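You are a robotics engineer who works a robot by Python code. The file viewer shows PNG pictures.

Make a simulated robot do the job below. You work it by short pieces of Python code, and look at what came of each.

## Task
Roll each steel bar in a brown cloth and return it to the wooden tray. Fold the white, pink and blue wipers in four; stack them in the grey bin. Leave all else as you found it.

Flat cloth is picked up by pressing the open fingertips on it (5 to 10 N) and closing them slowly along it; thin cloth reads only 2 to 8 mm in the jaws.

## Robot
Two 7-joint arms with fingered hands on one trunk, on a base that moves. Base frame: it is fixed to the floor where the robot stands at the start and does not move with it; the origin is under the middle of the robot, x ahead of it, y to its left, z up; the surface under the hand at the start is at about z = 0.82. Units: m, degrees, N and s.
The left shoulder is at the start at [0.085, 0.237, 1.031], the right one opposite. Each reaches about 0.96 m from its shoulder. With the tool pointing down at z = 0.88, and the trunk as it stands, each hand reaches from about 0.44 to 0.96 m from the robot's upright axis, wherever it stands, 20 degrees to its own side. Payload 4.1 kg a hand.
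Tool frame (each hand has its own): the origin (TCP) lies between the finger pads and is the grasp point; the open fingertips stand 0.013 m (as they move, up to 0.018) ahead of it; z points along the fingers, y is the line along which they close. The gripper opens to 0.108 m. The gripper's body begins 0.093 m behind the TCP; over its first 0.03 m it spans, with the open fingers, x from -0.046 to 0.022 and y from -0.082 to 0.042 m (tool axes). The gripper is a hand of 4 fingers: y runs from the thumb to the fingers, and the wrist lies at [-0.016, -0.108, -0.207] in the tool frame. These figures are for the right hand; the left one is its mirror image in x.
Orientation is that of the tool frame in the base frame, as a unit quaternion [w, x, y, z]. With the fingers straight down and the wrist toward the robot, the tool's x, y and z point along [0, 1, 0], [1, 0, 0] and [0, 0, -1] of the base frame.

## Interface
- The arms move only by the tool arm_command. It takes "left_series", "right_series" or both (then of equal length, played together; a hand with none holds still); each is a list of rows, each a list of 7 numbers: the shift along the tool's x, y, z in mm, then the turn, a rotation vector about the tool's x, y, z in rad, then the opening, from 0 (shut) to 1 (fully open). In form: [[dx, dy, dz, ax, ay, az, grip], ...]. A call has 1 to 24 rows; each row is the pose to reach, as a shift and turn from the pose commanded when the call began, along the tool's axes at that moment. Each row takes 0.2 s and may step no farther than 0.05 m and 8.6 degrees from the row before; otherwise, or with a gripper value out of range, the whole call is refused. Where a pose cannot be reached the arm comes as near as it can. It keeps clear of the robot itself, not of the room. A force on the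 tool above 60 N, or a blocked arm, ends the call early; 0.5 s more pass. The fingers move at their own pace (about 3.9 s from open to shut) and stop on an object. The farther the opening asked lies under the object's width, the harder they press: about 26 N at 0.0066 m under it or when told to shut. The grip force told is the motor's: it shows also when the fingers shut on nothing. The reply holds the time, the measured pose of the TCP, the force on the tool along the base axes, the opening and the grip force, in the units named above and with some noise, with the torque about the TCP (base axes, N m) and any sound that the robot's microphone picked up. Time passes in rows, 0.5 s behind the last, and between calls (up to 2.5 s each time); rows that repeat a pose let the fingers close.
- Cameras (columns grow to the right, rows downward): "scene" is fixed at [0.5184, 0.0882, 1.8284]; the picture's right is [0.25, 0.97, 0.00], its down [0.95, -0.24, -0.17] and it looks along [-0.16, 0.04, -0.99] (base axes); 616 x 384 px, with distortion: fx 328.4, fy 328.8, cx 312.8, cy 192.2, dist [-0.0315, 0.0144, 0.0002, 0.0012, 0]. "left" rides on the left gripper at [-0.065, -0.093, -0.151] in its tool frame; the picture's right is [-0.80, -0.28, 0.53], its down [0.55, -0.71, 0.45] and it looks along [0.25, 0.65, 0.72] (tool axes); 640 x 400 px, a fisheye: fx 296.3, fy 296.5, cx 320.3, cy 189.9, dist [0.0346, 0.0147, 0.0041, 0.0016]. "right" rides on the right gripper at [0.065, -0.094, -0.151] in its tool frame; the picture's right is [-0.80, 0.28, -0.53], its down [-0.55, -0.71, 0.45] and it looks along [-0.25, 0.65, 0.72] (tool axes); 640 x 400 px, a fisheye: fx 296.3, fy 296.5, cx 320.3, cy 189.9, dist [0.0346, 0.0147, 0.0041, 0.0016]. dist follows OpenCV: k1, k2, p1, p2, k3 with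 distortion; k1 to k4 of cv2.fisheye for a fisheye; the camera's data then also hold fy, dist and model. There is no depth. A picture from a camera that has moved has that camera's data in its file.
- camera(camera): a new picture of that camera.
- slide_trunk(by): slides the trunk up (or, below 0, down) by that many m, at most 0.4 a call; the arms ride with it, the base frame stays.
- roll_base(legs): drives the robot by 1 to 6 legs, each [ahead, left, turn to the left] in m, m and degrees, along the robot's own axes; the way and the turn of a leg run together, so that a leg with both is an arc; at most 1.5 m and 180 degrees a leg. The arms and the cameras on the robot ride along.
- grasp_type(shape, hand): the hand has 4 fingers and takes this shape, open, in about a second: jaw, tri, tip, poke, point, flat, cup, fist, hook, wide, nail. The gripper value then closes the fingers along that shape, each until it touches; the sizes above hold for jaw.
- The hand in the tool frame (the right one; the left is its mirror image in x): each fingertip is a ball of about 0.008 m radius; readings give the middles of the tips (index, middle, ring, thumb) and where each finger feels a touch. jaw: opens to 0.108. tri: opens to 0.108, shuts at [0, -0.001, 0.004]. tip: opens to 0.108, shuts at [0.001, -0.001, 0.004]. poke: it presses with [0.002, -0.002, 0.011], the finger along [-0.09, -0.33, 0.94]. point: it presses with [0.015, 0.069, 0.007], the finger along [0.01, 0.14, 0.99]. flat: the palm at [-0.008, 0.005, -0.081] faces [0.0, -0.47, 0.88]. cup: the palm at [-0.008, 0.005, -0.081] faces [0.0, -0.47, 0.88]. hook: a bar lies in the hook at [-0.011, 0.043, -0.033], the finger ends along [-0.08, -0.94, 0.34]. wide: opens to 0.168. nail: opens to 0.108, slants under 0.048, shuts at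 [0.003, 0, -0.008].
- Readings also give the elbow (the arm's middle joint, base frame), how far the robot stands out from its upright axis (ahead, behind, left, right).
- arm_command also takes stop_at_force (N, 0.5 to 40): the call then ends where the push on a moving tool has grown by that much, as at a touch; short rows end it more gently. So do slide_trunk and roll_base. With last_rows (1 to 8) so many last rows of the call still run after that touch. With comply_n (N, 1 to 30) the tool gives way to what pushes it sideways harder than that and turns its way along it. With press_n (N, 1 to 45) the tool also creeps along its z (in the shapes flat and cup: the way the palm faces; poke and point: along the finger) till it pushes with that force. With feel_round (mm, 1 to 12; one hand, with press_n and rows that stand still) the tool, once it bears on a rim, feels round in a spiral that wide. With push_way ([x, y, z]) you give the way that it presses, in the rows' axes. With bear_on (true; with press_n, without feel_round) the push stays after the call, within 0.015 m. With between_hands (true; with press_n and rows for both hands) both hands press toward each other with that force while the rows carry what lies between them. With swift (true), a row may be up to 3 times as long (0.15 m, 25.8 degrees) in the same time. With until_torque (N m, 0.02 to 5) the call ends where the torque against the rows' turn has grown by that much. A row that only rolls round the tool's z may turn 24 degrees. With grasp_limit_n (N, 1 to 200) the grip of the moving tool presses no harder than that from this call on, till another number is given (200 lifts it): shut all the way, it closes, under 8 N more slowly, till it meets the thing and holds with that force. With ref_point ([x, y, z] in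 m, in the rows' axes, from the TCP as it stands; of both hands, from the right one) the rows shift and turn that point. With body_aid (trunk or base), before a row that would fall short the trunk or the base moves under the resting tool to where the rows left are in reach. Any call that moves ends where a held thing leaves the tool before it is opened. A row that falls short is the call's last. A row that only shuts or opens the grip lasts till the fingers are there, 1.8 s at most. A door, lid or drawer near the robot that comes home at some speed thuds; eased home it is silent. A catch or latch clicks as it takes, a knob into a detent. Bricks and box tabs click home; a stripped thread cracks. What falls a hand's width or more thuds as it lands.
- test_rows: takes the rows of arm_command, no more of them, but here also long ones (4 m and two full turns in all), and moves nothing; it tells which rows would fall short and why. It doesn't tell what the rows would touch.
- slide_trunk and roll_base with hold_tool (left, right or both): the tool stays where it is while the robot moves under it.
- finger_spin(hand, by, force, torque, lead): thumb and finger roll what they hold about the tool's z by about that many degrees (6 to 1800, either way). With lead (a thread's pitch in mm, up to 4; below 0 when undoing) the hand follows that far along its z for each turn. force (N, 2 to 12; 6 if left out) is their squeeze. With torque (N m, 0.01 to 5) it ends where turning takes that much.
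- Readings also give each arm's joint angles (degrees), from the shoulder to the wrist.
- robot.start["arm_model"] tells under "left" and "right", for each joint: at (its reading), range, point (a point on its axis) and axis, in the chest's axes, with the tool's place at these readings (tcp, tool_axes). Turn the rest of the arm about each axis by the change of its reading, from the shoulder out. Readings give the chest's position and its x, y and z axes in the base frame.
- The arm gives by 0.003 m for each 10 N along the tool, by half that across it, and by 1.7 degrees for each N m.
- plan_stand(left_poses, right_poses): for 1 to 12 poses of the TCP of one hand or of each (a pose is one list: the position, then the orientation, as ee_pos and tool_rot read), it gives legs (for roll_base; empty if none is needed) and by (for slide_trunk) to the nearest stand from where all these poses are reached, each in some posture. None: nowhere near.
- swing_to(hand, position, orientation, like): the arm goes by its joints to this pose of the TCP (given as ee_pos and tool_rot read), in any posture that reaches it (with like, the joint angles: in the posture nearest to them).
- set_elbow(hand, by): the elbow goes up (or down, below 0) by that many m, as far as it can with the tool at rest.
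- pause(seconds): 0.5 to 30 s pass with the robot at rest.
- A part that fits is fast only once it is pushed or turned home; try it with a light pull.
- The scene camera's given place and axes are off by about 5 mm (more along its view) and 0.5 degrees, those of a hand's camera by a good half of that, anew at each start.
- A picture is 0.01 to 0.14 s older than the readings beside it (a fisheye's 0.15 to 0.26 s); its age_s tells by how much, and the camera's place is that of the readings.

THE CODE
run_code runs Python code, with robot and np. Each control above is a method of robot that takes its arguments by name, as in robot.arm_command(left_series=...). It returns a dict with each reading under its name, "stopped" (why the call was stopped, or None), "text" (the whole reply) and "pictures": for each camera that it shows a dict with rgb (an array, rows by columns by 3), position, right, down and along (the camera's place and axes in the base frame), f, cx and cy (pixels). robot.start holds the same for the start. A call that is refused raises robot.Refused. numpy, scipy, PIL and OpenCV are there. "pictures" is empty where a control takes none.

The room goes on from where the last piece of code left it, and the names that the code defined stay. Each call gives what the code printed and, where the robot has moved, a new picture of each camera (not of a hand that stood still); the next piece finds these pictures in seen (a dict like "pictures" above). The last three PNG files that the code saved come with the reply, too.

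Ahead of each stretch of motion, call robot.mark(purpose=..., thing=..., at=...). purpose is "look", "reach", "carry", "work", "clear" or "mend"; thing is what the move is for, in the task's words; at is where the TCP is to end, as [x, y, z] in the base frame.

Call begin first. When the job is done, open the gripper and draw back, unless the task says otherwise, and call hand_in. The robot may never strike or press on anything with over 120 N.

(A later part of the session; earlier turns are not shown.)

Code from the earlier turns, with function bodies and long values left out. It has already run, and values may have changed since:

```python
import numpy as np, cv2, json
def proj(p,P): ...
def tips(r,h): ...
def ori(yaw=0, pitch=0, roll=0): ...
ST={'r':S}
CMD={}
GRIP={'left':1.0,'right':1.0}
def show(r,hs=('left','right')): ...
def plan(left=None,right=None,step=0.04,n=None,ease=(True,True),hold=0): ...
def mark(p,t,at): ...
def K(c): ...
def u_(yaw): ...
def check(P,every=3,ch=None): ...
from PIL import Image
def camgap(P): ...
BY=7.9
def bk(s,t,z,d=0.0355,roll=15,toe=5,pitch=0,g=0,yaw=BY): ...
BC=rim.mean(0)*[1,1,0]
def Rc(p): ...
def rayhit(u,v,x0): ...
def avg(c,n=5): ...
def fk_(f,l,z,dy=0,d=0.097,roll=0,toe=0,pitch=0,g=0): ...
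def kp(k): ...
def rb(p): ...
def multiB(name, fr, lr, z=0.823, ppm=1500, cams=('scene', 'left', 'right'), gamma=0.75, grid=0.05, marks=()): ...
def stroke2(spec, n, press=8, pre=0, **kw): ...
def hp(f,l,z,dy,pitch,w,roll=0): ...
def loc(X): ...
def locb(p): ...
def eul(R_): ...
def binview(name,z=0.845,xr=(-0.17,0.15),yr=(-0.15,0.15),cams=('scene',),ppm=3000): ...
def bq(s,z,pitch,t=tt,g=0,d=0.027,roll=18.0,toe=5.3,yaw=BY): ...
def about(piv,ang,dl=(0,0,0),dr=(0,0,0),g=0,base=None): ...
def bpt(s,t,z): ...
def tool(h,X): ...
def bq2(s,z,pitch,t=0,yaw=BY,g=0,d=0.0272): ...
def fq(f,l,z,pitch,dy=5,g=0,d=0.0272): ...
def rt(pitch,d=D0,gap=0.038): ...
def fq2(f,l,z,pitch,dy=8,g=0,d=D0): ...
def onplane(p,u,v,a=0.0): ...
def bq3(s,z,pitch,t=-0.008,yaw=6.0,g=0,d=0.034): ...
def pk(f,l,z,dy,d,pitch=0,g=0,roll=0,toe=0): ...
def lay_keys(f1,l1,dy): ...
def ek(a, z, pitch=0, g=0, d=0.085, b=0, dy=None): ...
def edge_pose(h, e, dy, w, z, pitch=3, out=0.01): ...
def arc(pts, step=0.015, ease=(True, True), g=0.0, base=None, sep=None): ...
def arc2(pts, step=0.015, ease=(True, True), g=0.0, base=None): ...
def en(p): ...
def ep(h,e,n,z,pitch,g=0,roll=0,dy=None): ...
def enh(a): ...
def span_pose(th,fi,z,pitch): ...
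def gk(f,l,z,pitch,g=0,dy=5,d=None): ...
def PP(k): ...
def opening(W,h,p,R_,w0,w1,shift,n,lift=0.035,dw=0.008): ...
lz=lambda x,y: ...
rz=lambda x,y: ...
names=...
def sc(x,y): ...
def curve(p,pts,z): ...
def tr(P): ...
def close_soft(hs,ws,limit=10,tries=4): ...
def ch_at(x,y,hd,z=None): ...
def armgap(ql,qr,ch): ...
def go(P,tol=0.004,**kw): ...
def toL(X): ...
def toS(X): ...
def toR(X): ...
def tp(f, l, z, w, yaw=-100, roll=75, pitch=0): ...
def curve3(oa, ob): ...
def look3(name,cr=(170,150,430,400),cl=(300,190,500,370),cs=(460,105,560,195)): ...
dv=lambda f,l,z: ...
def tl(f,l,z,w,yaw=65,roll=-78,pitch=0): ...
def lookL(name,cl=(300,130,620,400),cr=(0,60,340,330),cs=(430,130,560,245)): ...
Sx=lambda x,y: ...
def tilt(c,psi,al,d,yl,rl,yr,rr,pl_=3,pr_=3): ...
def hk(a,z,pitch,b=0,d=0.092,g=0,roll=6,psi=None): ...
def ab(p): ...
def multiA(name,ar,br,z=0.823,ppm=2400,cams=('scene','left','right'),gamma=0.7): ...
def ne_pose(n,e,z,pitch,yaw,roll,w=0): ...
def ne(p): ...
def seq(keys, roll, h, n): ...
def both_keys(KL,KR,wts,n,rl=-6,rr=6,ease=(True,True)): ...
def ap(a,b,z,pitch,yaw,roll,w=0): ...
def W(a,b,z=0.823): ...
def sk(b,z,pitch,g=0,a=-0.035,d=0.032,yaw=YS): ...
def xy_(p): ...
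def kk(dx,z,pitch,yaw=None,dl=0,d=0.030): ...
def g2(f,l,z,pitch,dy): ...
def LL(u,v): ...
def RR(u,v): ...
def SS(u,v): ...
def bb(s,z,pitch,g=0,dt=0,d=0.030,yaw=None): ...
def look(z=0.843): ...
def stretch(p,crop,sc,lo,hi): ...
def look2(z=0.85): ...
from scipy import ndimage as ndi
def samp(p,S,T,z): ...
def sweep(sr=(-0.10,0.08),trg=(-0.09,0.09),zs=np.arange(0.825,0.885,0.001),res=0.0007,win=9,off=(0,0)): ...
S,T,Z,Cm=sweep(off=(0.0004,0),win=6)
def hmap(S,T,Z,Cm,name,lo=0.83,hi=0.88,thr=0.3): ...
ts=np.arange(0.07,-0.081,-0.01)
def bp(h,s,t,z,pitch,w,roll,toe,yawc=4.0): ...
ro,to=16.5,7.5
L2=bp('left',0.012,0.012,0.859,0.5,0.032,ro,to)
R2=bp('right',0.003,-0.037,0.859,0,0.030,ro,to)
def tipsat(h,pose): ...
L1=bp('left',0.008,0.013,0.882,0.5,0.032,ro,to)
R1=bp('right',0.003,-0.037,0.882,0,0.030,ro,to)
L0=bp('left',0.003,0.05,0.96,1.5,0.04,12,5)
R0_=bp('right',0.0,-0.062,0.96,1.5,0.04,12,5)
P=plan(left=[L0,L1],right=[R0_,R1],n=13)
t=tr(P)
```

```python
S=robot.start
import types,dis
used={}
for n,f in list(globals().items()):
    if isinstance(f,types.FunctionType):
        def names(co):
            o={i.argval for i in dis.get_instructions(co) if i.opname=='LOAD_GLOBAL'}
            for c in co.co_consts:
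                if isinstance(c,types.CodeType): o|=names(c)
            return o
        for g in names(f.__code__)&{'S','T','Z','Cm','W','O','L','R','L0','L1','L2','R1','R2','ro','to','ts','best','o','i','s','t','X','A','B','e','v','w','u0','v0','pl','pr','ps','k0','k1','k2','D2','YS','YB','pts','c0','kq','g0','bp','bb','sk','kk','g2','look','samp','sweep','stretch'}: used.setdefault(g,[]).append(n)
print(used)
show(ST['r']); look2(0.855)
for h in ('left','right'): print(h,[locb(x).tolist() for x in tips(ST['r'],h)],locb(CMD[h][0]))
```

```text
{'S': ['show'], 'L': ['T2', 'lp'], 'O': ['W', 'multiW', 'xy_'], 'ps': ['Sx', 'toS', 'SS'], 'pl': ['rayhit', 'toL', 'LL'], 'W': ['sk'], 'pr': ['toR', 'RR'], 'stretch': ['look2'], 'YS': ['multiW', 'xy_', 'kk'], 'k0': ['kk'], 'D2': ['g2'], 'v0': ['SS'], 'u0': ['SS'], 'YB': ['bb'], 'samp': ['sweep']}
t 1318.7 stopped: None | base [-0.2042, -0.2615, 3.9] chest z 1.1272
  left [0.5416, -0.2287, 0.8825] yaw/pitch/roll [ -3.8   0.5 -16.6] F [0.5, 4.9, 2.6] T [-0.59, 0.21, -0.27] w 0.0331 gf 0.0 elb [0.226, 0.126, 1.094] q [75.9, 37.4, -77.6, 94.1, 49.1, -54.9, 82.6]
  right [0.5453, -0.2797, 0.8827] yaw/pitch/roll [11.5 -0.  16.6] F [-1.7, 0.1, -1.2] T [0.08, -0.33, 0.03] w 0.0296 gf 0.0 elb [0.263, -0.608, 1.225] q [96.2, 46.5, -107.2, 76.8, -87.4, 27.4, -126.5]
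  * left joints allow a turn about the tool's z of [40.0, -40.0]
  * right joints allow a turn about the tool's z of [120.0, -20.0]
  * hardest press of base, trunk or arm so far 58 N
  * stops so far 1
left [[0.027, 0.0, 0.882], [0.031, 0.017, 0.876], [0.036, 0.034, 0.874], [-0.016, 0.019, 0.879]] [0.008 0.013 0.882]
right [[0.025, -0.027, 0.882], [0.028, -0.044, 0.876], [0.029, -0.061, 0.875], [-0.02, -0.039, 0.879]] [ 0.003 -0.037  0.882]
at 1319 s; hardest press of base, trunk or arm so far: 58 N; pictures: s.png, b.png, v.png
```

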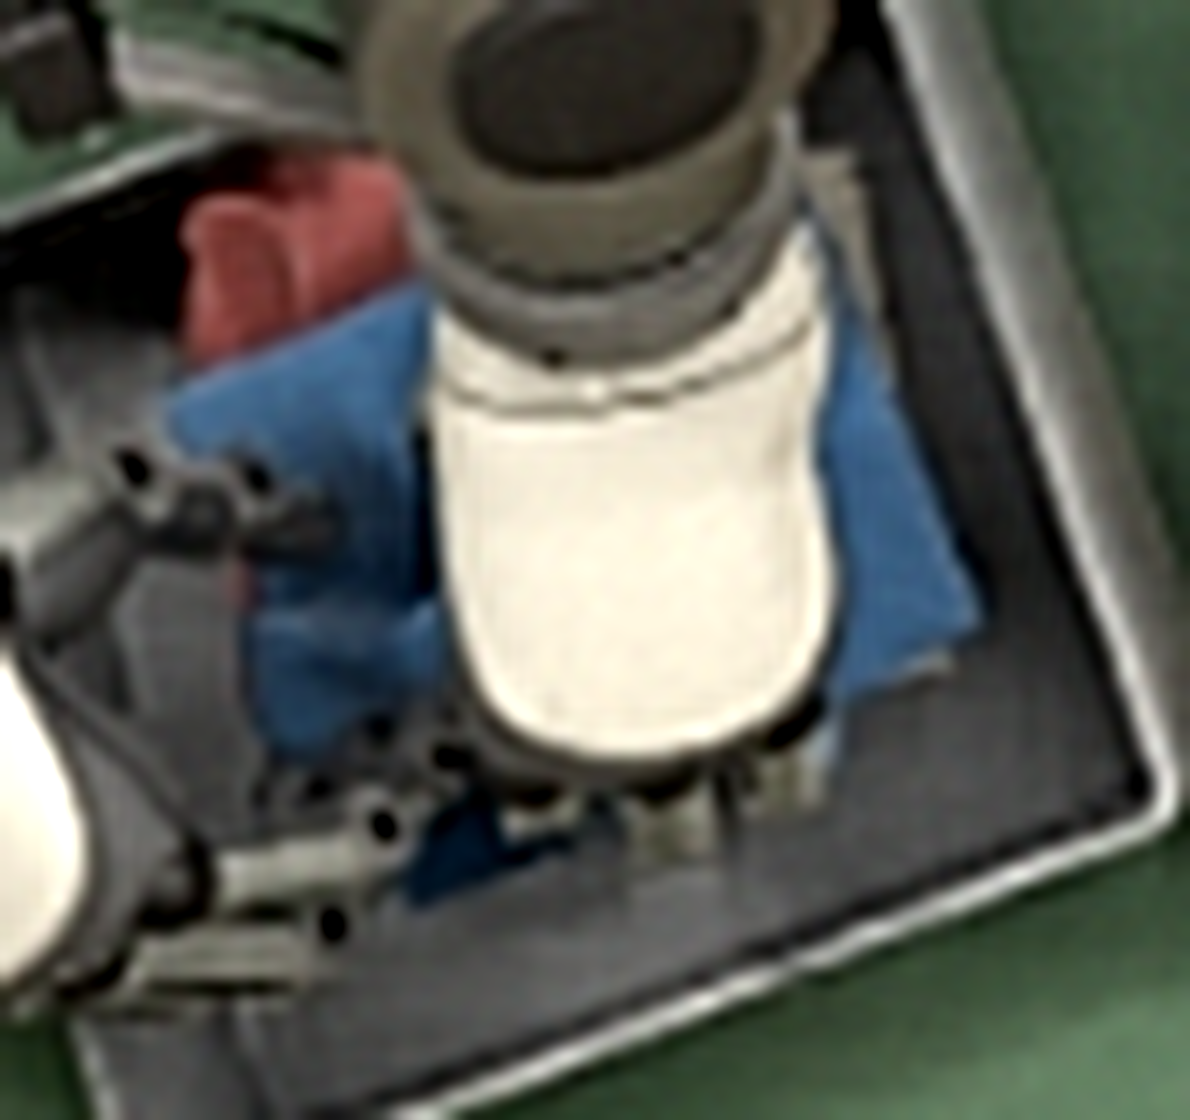

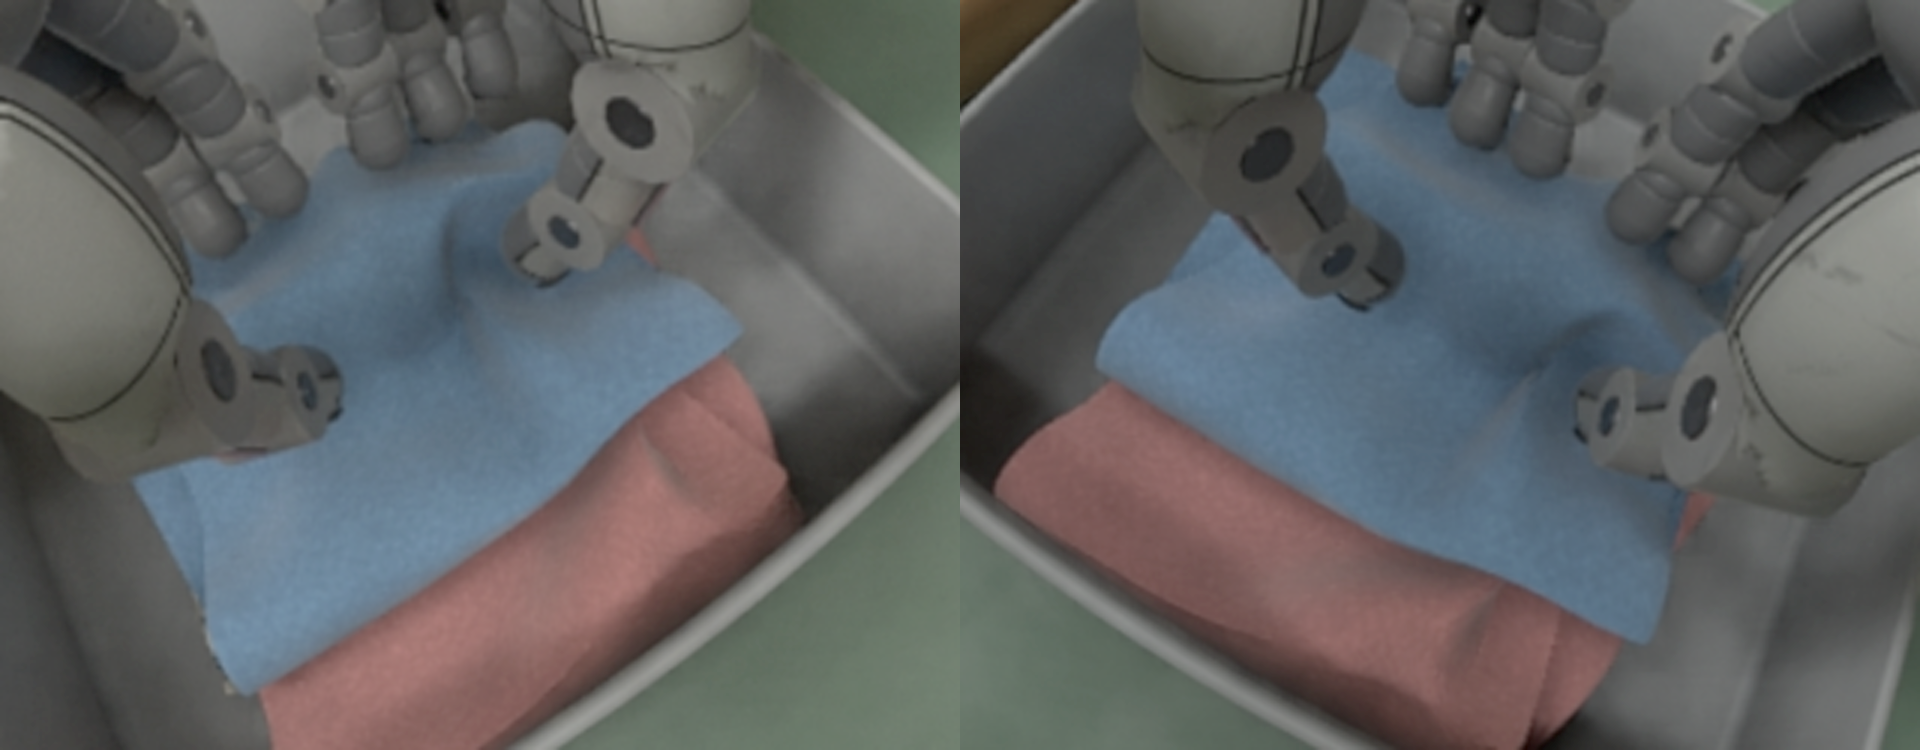

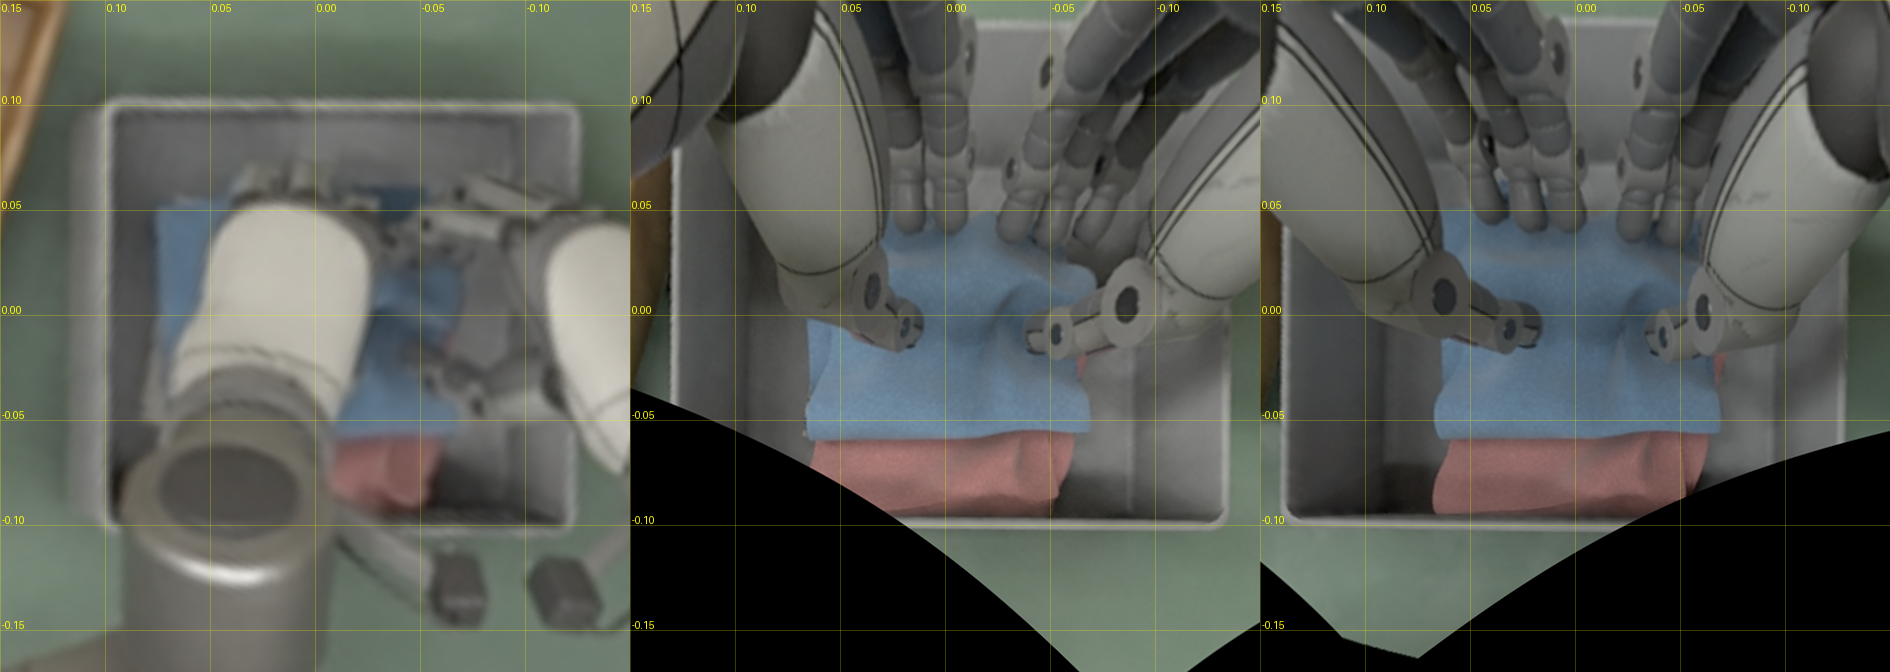

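```python
L2=bp('left',0.009,0.013,0.856,0.5,0.032,ro,to); R2=bp('right',0.000,-0.037,0.856,0,0.030,ro,to)
P=plan(left=[L2],right=[R2],n=4)
ok=go(P,stop_at_force=6)
look2(0.85)
for h in ('left','right'): print(h,[locb(x).tolist() for x in tips(ST['r'],h)],locb(CMD[h][0]))
print([l for l in ST['r']['text'].split('\n') if 'touch' in l])
```

```text
t 1320.2 stopped: None | base [-0.2042, -0.2615, 3.9] chest z 1.1273
  left [0.5428, -0.2281, 0.8592] yaw/pitch/roll [ -3.8   0.8 -16.6] F [1.7, 4.1, 6.0] T [-0.65, 0.19, -0.36] w 0.033 gf 0.1 elb [0.224, 0.124, 1.077] q [73.7, 36.3, -78.0, 92.5, 46.5, -53.5, 82.7]
  right [0.5424, -0.2796, 0.8575] yaw/pitch/roll [11.4  0.1 16.6] F [0.2, 0.6, 0.0] T [-0.06, -0.07, 0.02] w 0.0296 gf 0.1 elb [0.267, -0.604, 1.213] q [94.6, 45.3, -108.1, 76.4, -90.2, 25.5, -123.9]
  * left joints allow a turn about the tool's z of [40.0, -40.0]
  * right joints allow a turn about the tool's z of [120.0, -10.0]
  * hardest press of base, trunk or arm so far 58 N
  * stops so far 1
left [[0.029, 0.001, 0.859], [0.032, 0.018, 0.852], [0.036, 0.035, 0.851], [-0.015, 0.02, 0.856]] [0.009 0.013 0.856]
right [[0.023, -0.026, 0.857], [0.025, -0.044, 0.851], [0.026, -0.061, 0.85], [-0.022, -0.038, 0.854]] [-0.    -0.037  0.856]
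[]
at 1320 s; hardest press of base, trunk or arm so far: 58 N; pictures: scene, right, left, s.png, b.png, v.png
```

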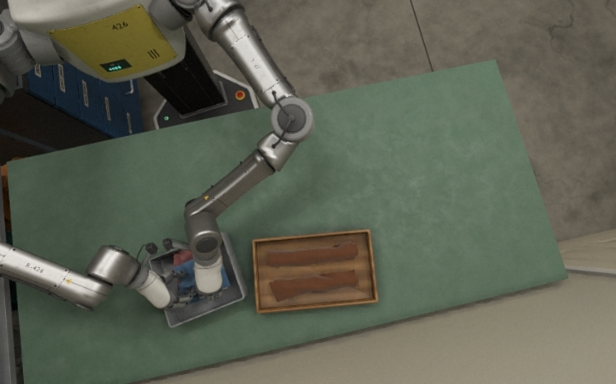

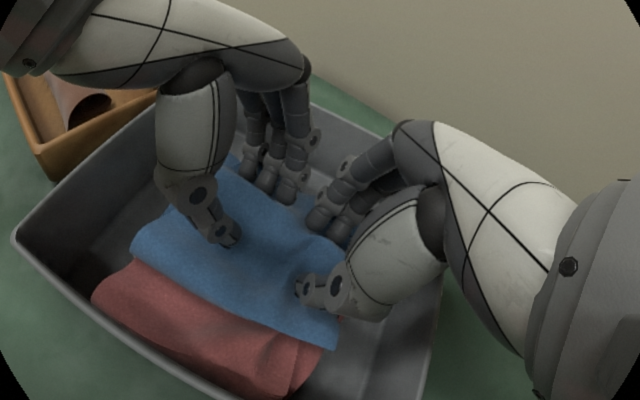

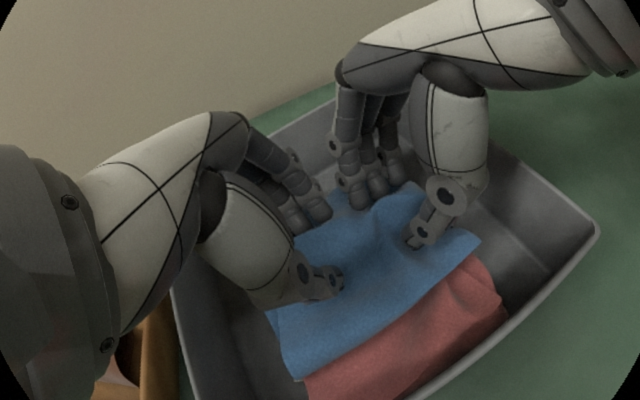

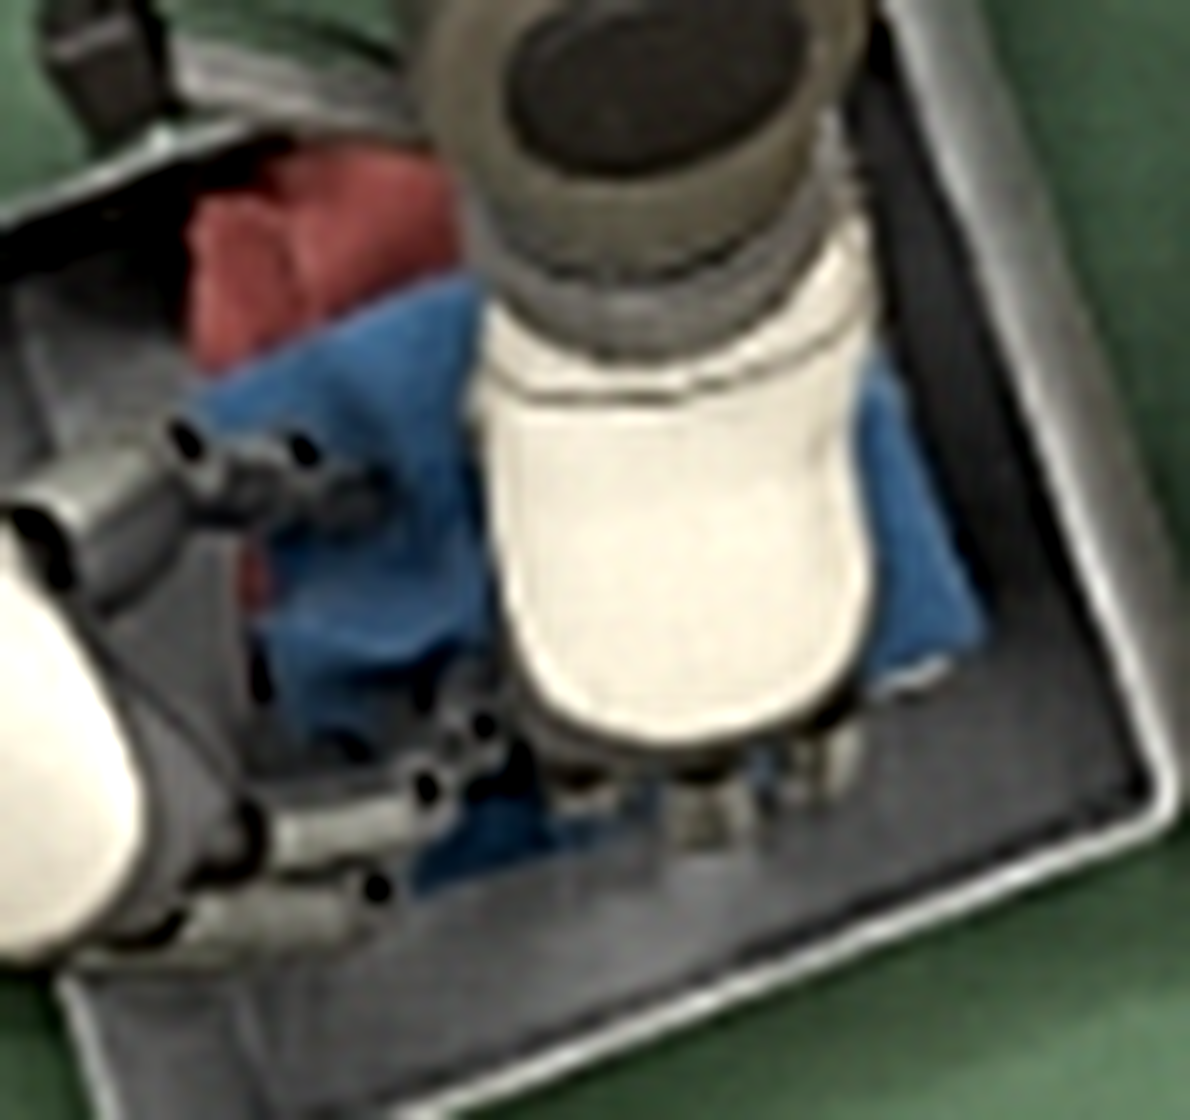

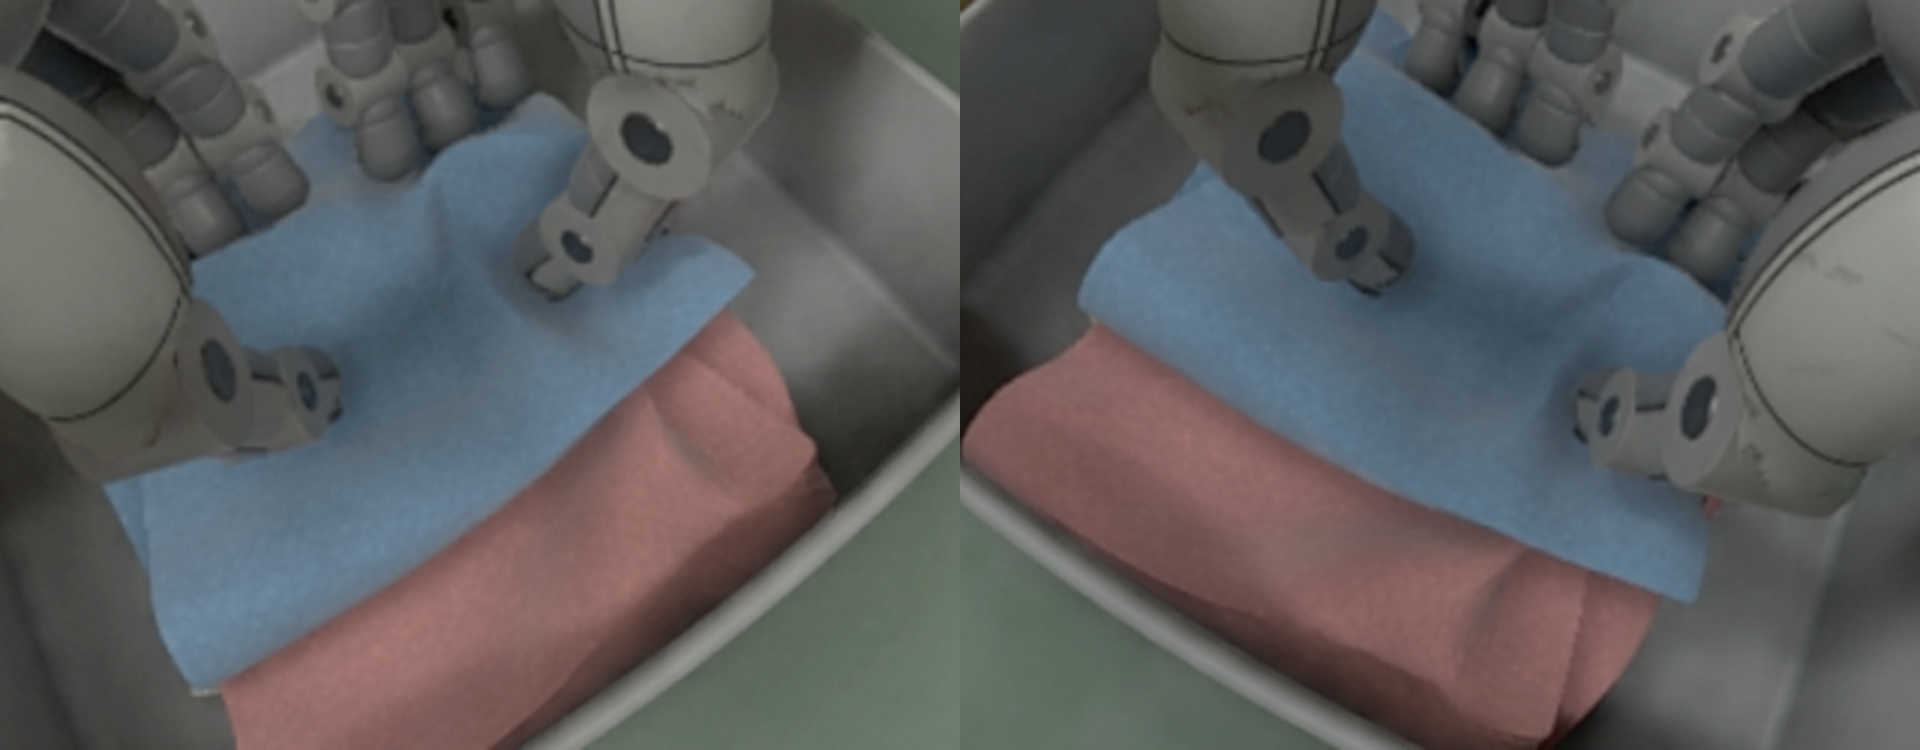

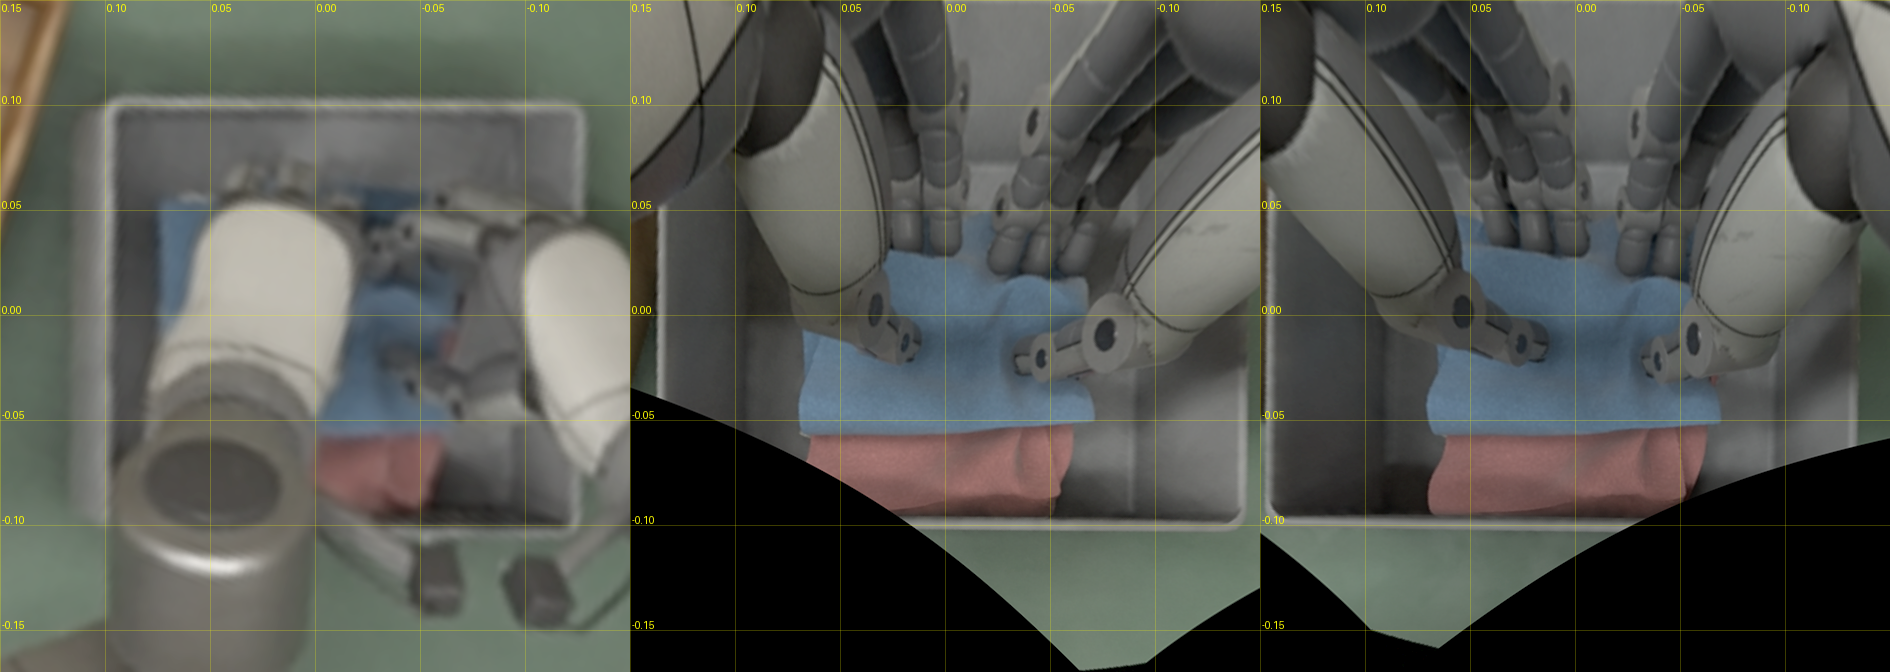

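```python
def lerp(a,b,u): return a+(b-a)*u
PL=[bp('left',0.009,0.0135,0.8565,2.5,0.032,ro,to),bp('left',0.009,0.014,0.8565,4.5,0.032,ro,to)]
PR=[bp('right',0.0,-0.037,0.855,1.5,0.030,ro,to),bp('right',0.0,-0.037,0.854,3,0.030,ro,to)]
n=7
for i in range(1,n+1):
    u=i/n
    PL.append(bp('left',0.009+0.007*u,0.014+0.017*u,0.857,4.5-0.8*u,0.032+0.014*u,ro,to))
    PR.append(bp('right',0.0+0.010*u,-0.037,0.854,3-1.0*u,0.030+0.020*u,ro,to))
P={'left':PL,'right':PR}
t=tr(P); print(camgap(P),t[:30])
if t.startswith('every'):
    ok=go(P,tol=0.006); look2(0.85)
    for h in ('left','right'): print(h,[locb(x).tolist() for x in tips(ST['r'],h)],locb(CMD[h][0]))
```

```text
0.036352179592839366 every row is in reach
left fin
t 1322.5 stopped: None | base [-0.2042, -0.2615, 3.9] chest z 1.1278
  left [0.5476, -0.2095, 0.8572] yaw/pitch/roll [ -3.6   3.8 -16.5] F [1.0, 1.6, 0.5] T [-0.36, -0.06, -0.2] w 0.0468 gf 0.0 elb [0.215, 0.139, 1.068] q [71.5, 38.1, -77.4, 94.0, 41.3, -52.7, 84.6]
  right [0.5526, -0.2779, 0.8547] yaw/pitch/roll [11.3  2.1 16.7] F [-2.0, -0.2, -1.9] T [0.25, -0.41, -0.04] w 0.0476 gf 0.1 elb [0.269, -0.596, 1.216] q [95.4, 44.2, -110.3, 75.4, -92.5, 22.8, -120.3]
  * left joints allow a turn about the tool's z of [40.0, -50.0]
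  * right joints allow a turn about the tool's z of [110.0, 0.0]
  * hardest press of base, trunk or arm so far 58 N
  * stops so far 1
left [[0.045, 0.017, 0.859], [0.048, 0.034, 0.853], [0.051, 0.052, 0.851], [-0.014, 0.039, 0.852]] [0.016 0.031 0.857]
right [[0.044, -0.026, 0.854], [0.045, -0.043, 0.849], [0.046, -0.062, 0.848], [-0.021, -0.04, 0.85]] [ 0.01  -0.037  0.854]
at 1323 s; hardest press of base, trunk or arm so far: 58 N; pictures: scene, right, left, s.png, b.png, v.png
```

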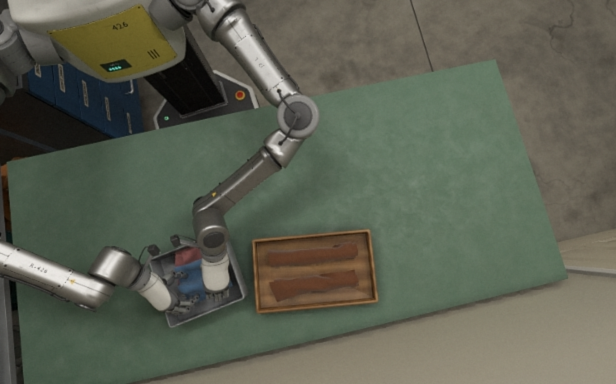

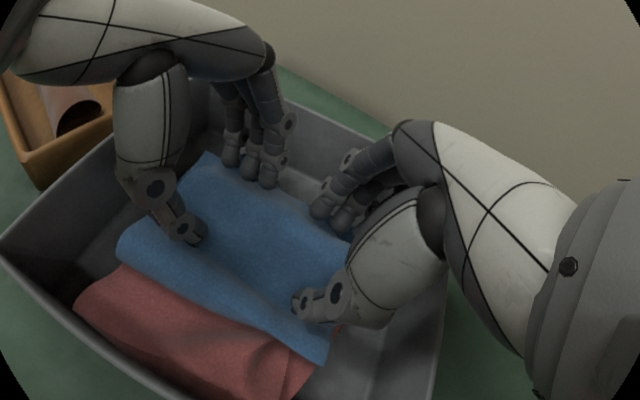

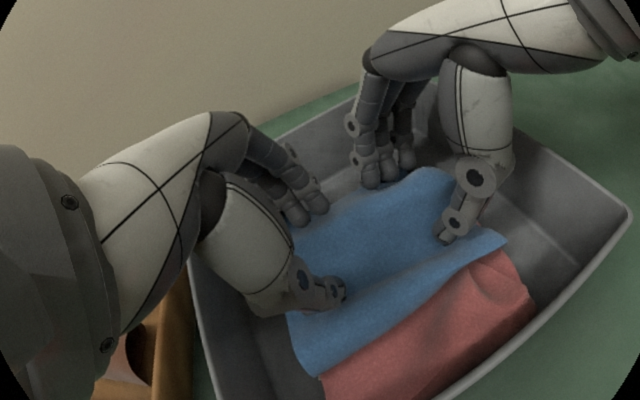

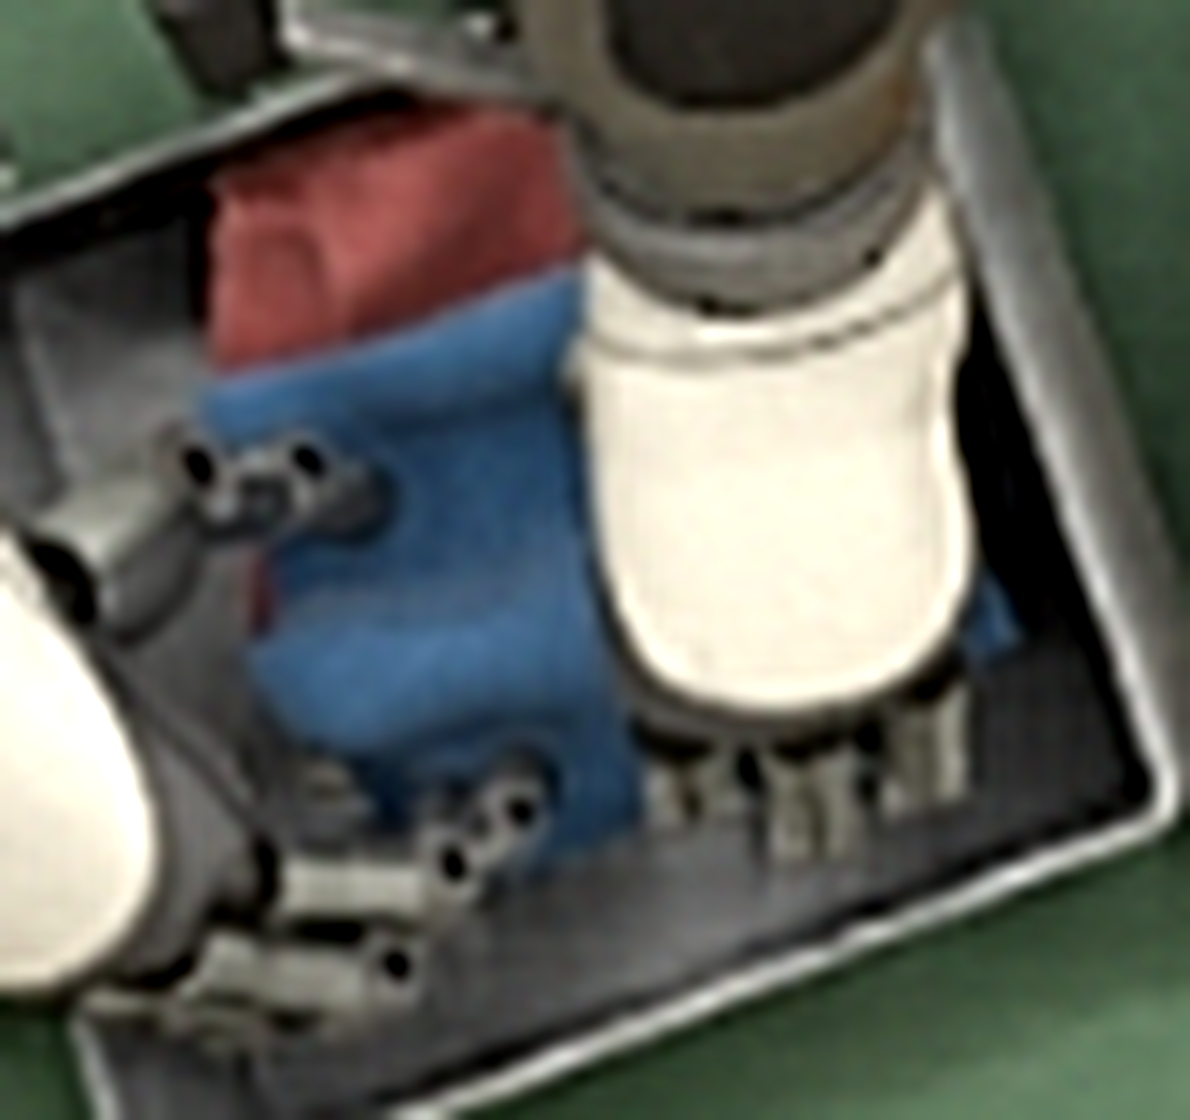

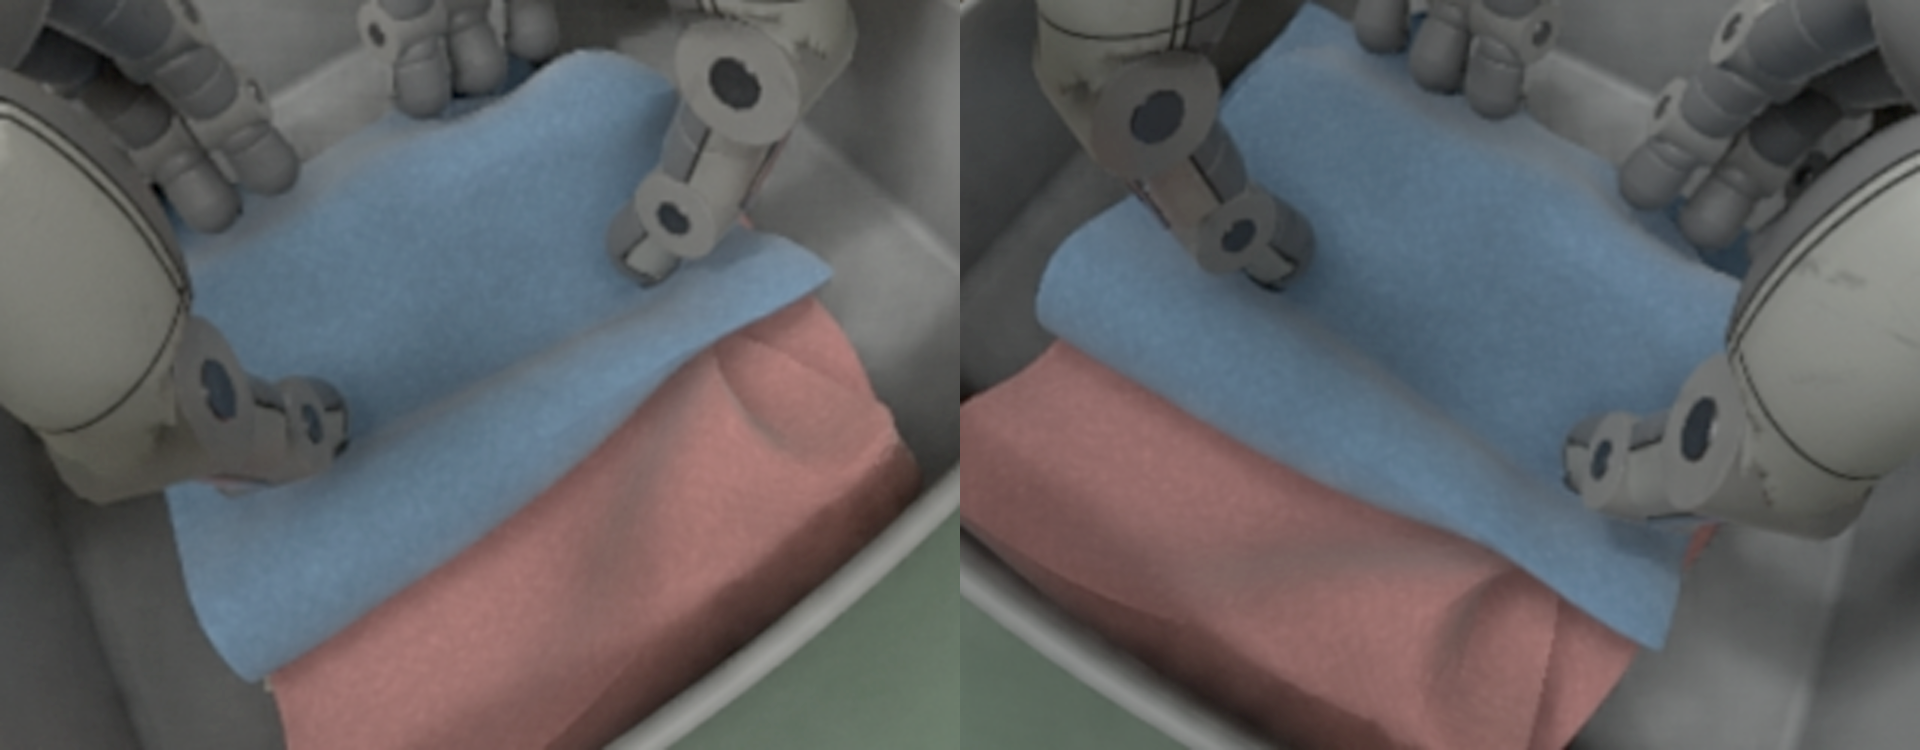

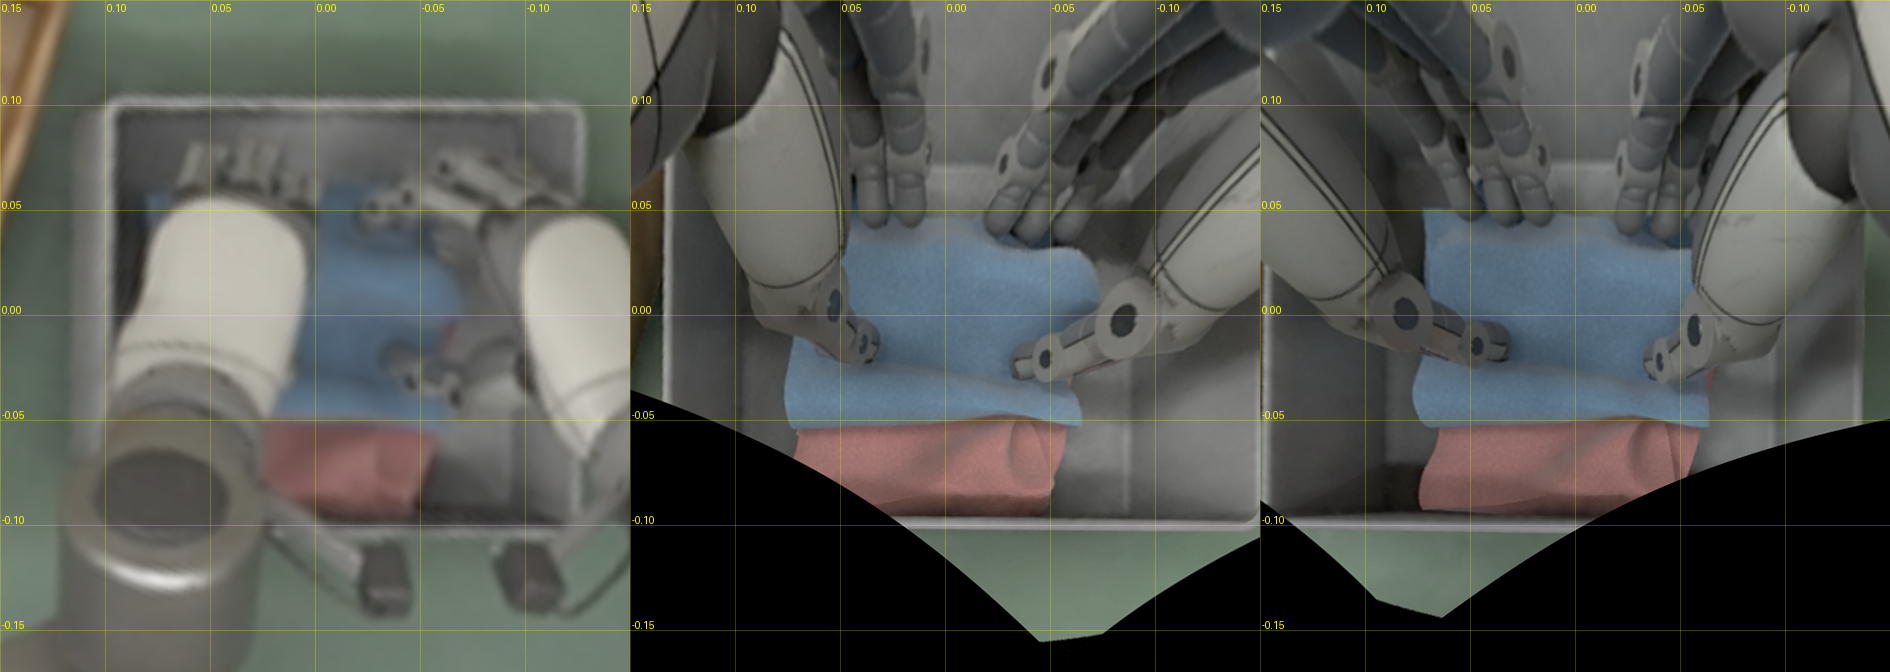

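```python
La=bp('left',0.016,0.031,0.885,3.7,0.046,ro,to); Ra=bp('right',0.010,-0.037,0.883,2,0.050,ro,to)
Lb=bp('left',0.010,0.06,0.94,3,0.06,11,4); Rb=bp('right',0.006,-0.06,0.94,2,0.06,11,4)
Lc,Rc_=PP(bk(-0.02,0.02,1.03,0.14,3,0,3,0.9,2))
P=plan(left=[La,Lb,Lc],right=[Ra,Rb,Rc_],step=0.025)
t=tr(P); print(len(P['left']),camgap(P),t[:30]); check(P)
def final_look():
    avg('scene',16); avg('left',16); avg('right',16)
    binview('v.png',0.852,cams=('scene','left','right'),ppm=2100)
    out=[]
    for c in ('left','right'):
        u,v=proj(K(c),[BC+u_(BY)*-0.01+[0,0,0.85]])[0].astype(int); u=min(max(u,95),545); v=min(max(v,90),310)
        out.append(stretch(K(c),(u-95,v-90,u+95,v+90),5,30,190))
    Image.fromarray(np.hstack(out)).save('b.png')
    Image.fromarray(stretch(K('scene'),(160,230,245,315),13,40,190)).save('s.png')
if t.startswith('every'):
    mark('clear','blue wiper and grey bin',Lc[0])
    ok=go(P); final_look()
```

```text
11 0.05336809238758395 every row is in reach
left fin
left err 0.0000 margin [(44, 3), (41, 3), (36, 3), (35, 3)] clear 0.088 [ 86.  56. -74. 109.  60. -73.  77.]
right err 0.0000 margin [(15, 7), (24, 7), (35, 7), (42, 7)] clear 0.107 [ 107.   59.  -98.   90.  -99.   56. -117.]
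t 1325.2 stopped: None | base [-0.2042, -0.2615, 3.9] chest z 1.1307
  left [0.5084, -0.085, 1.03] yaw/pitch/roll [ 2.1  2.9 -3. ] F [1.2, 1.9, -0.2] T [-0.39, 0.02, -0.19] w 0.0962 gf 0.1 elb [0.177, 0.21, 1.203] q [86.3, 56.1, -74.2, 109.3, 59.5, -72.4, 77.0]
  right [0.5194, -0.3658, 1.0306] yaw/pitch/roll [2.1 3.2 3.3] F [-1.4, 1.1, -0.9] T [0.0, -0.28, 0.02] w 0.0946 gf 0.0 elb [0.2, -0.638, 1.352] q [117.1, 56.9, -114.2, 89.8, -92.7, 45.3, -115.4]
  * left joints allow a turn about the tool's z of [140.0, -140.0]
  * right joints allow a turn about the tool's z of [140.0, -30.0]
  * hardest press of base, trunk or arm so far 58 N
  * stops so far 1
at 1325 s; hardest press of base, trunk or arm so far: 58 N; pictures: scene, right, left, v.png, b.png, s.png
```

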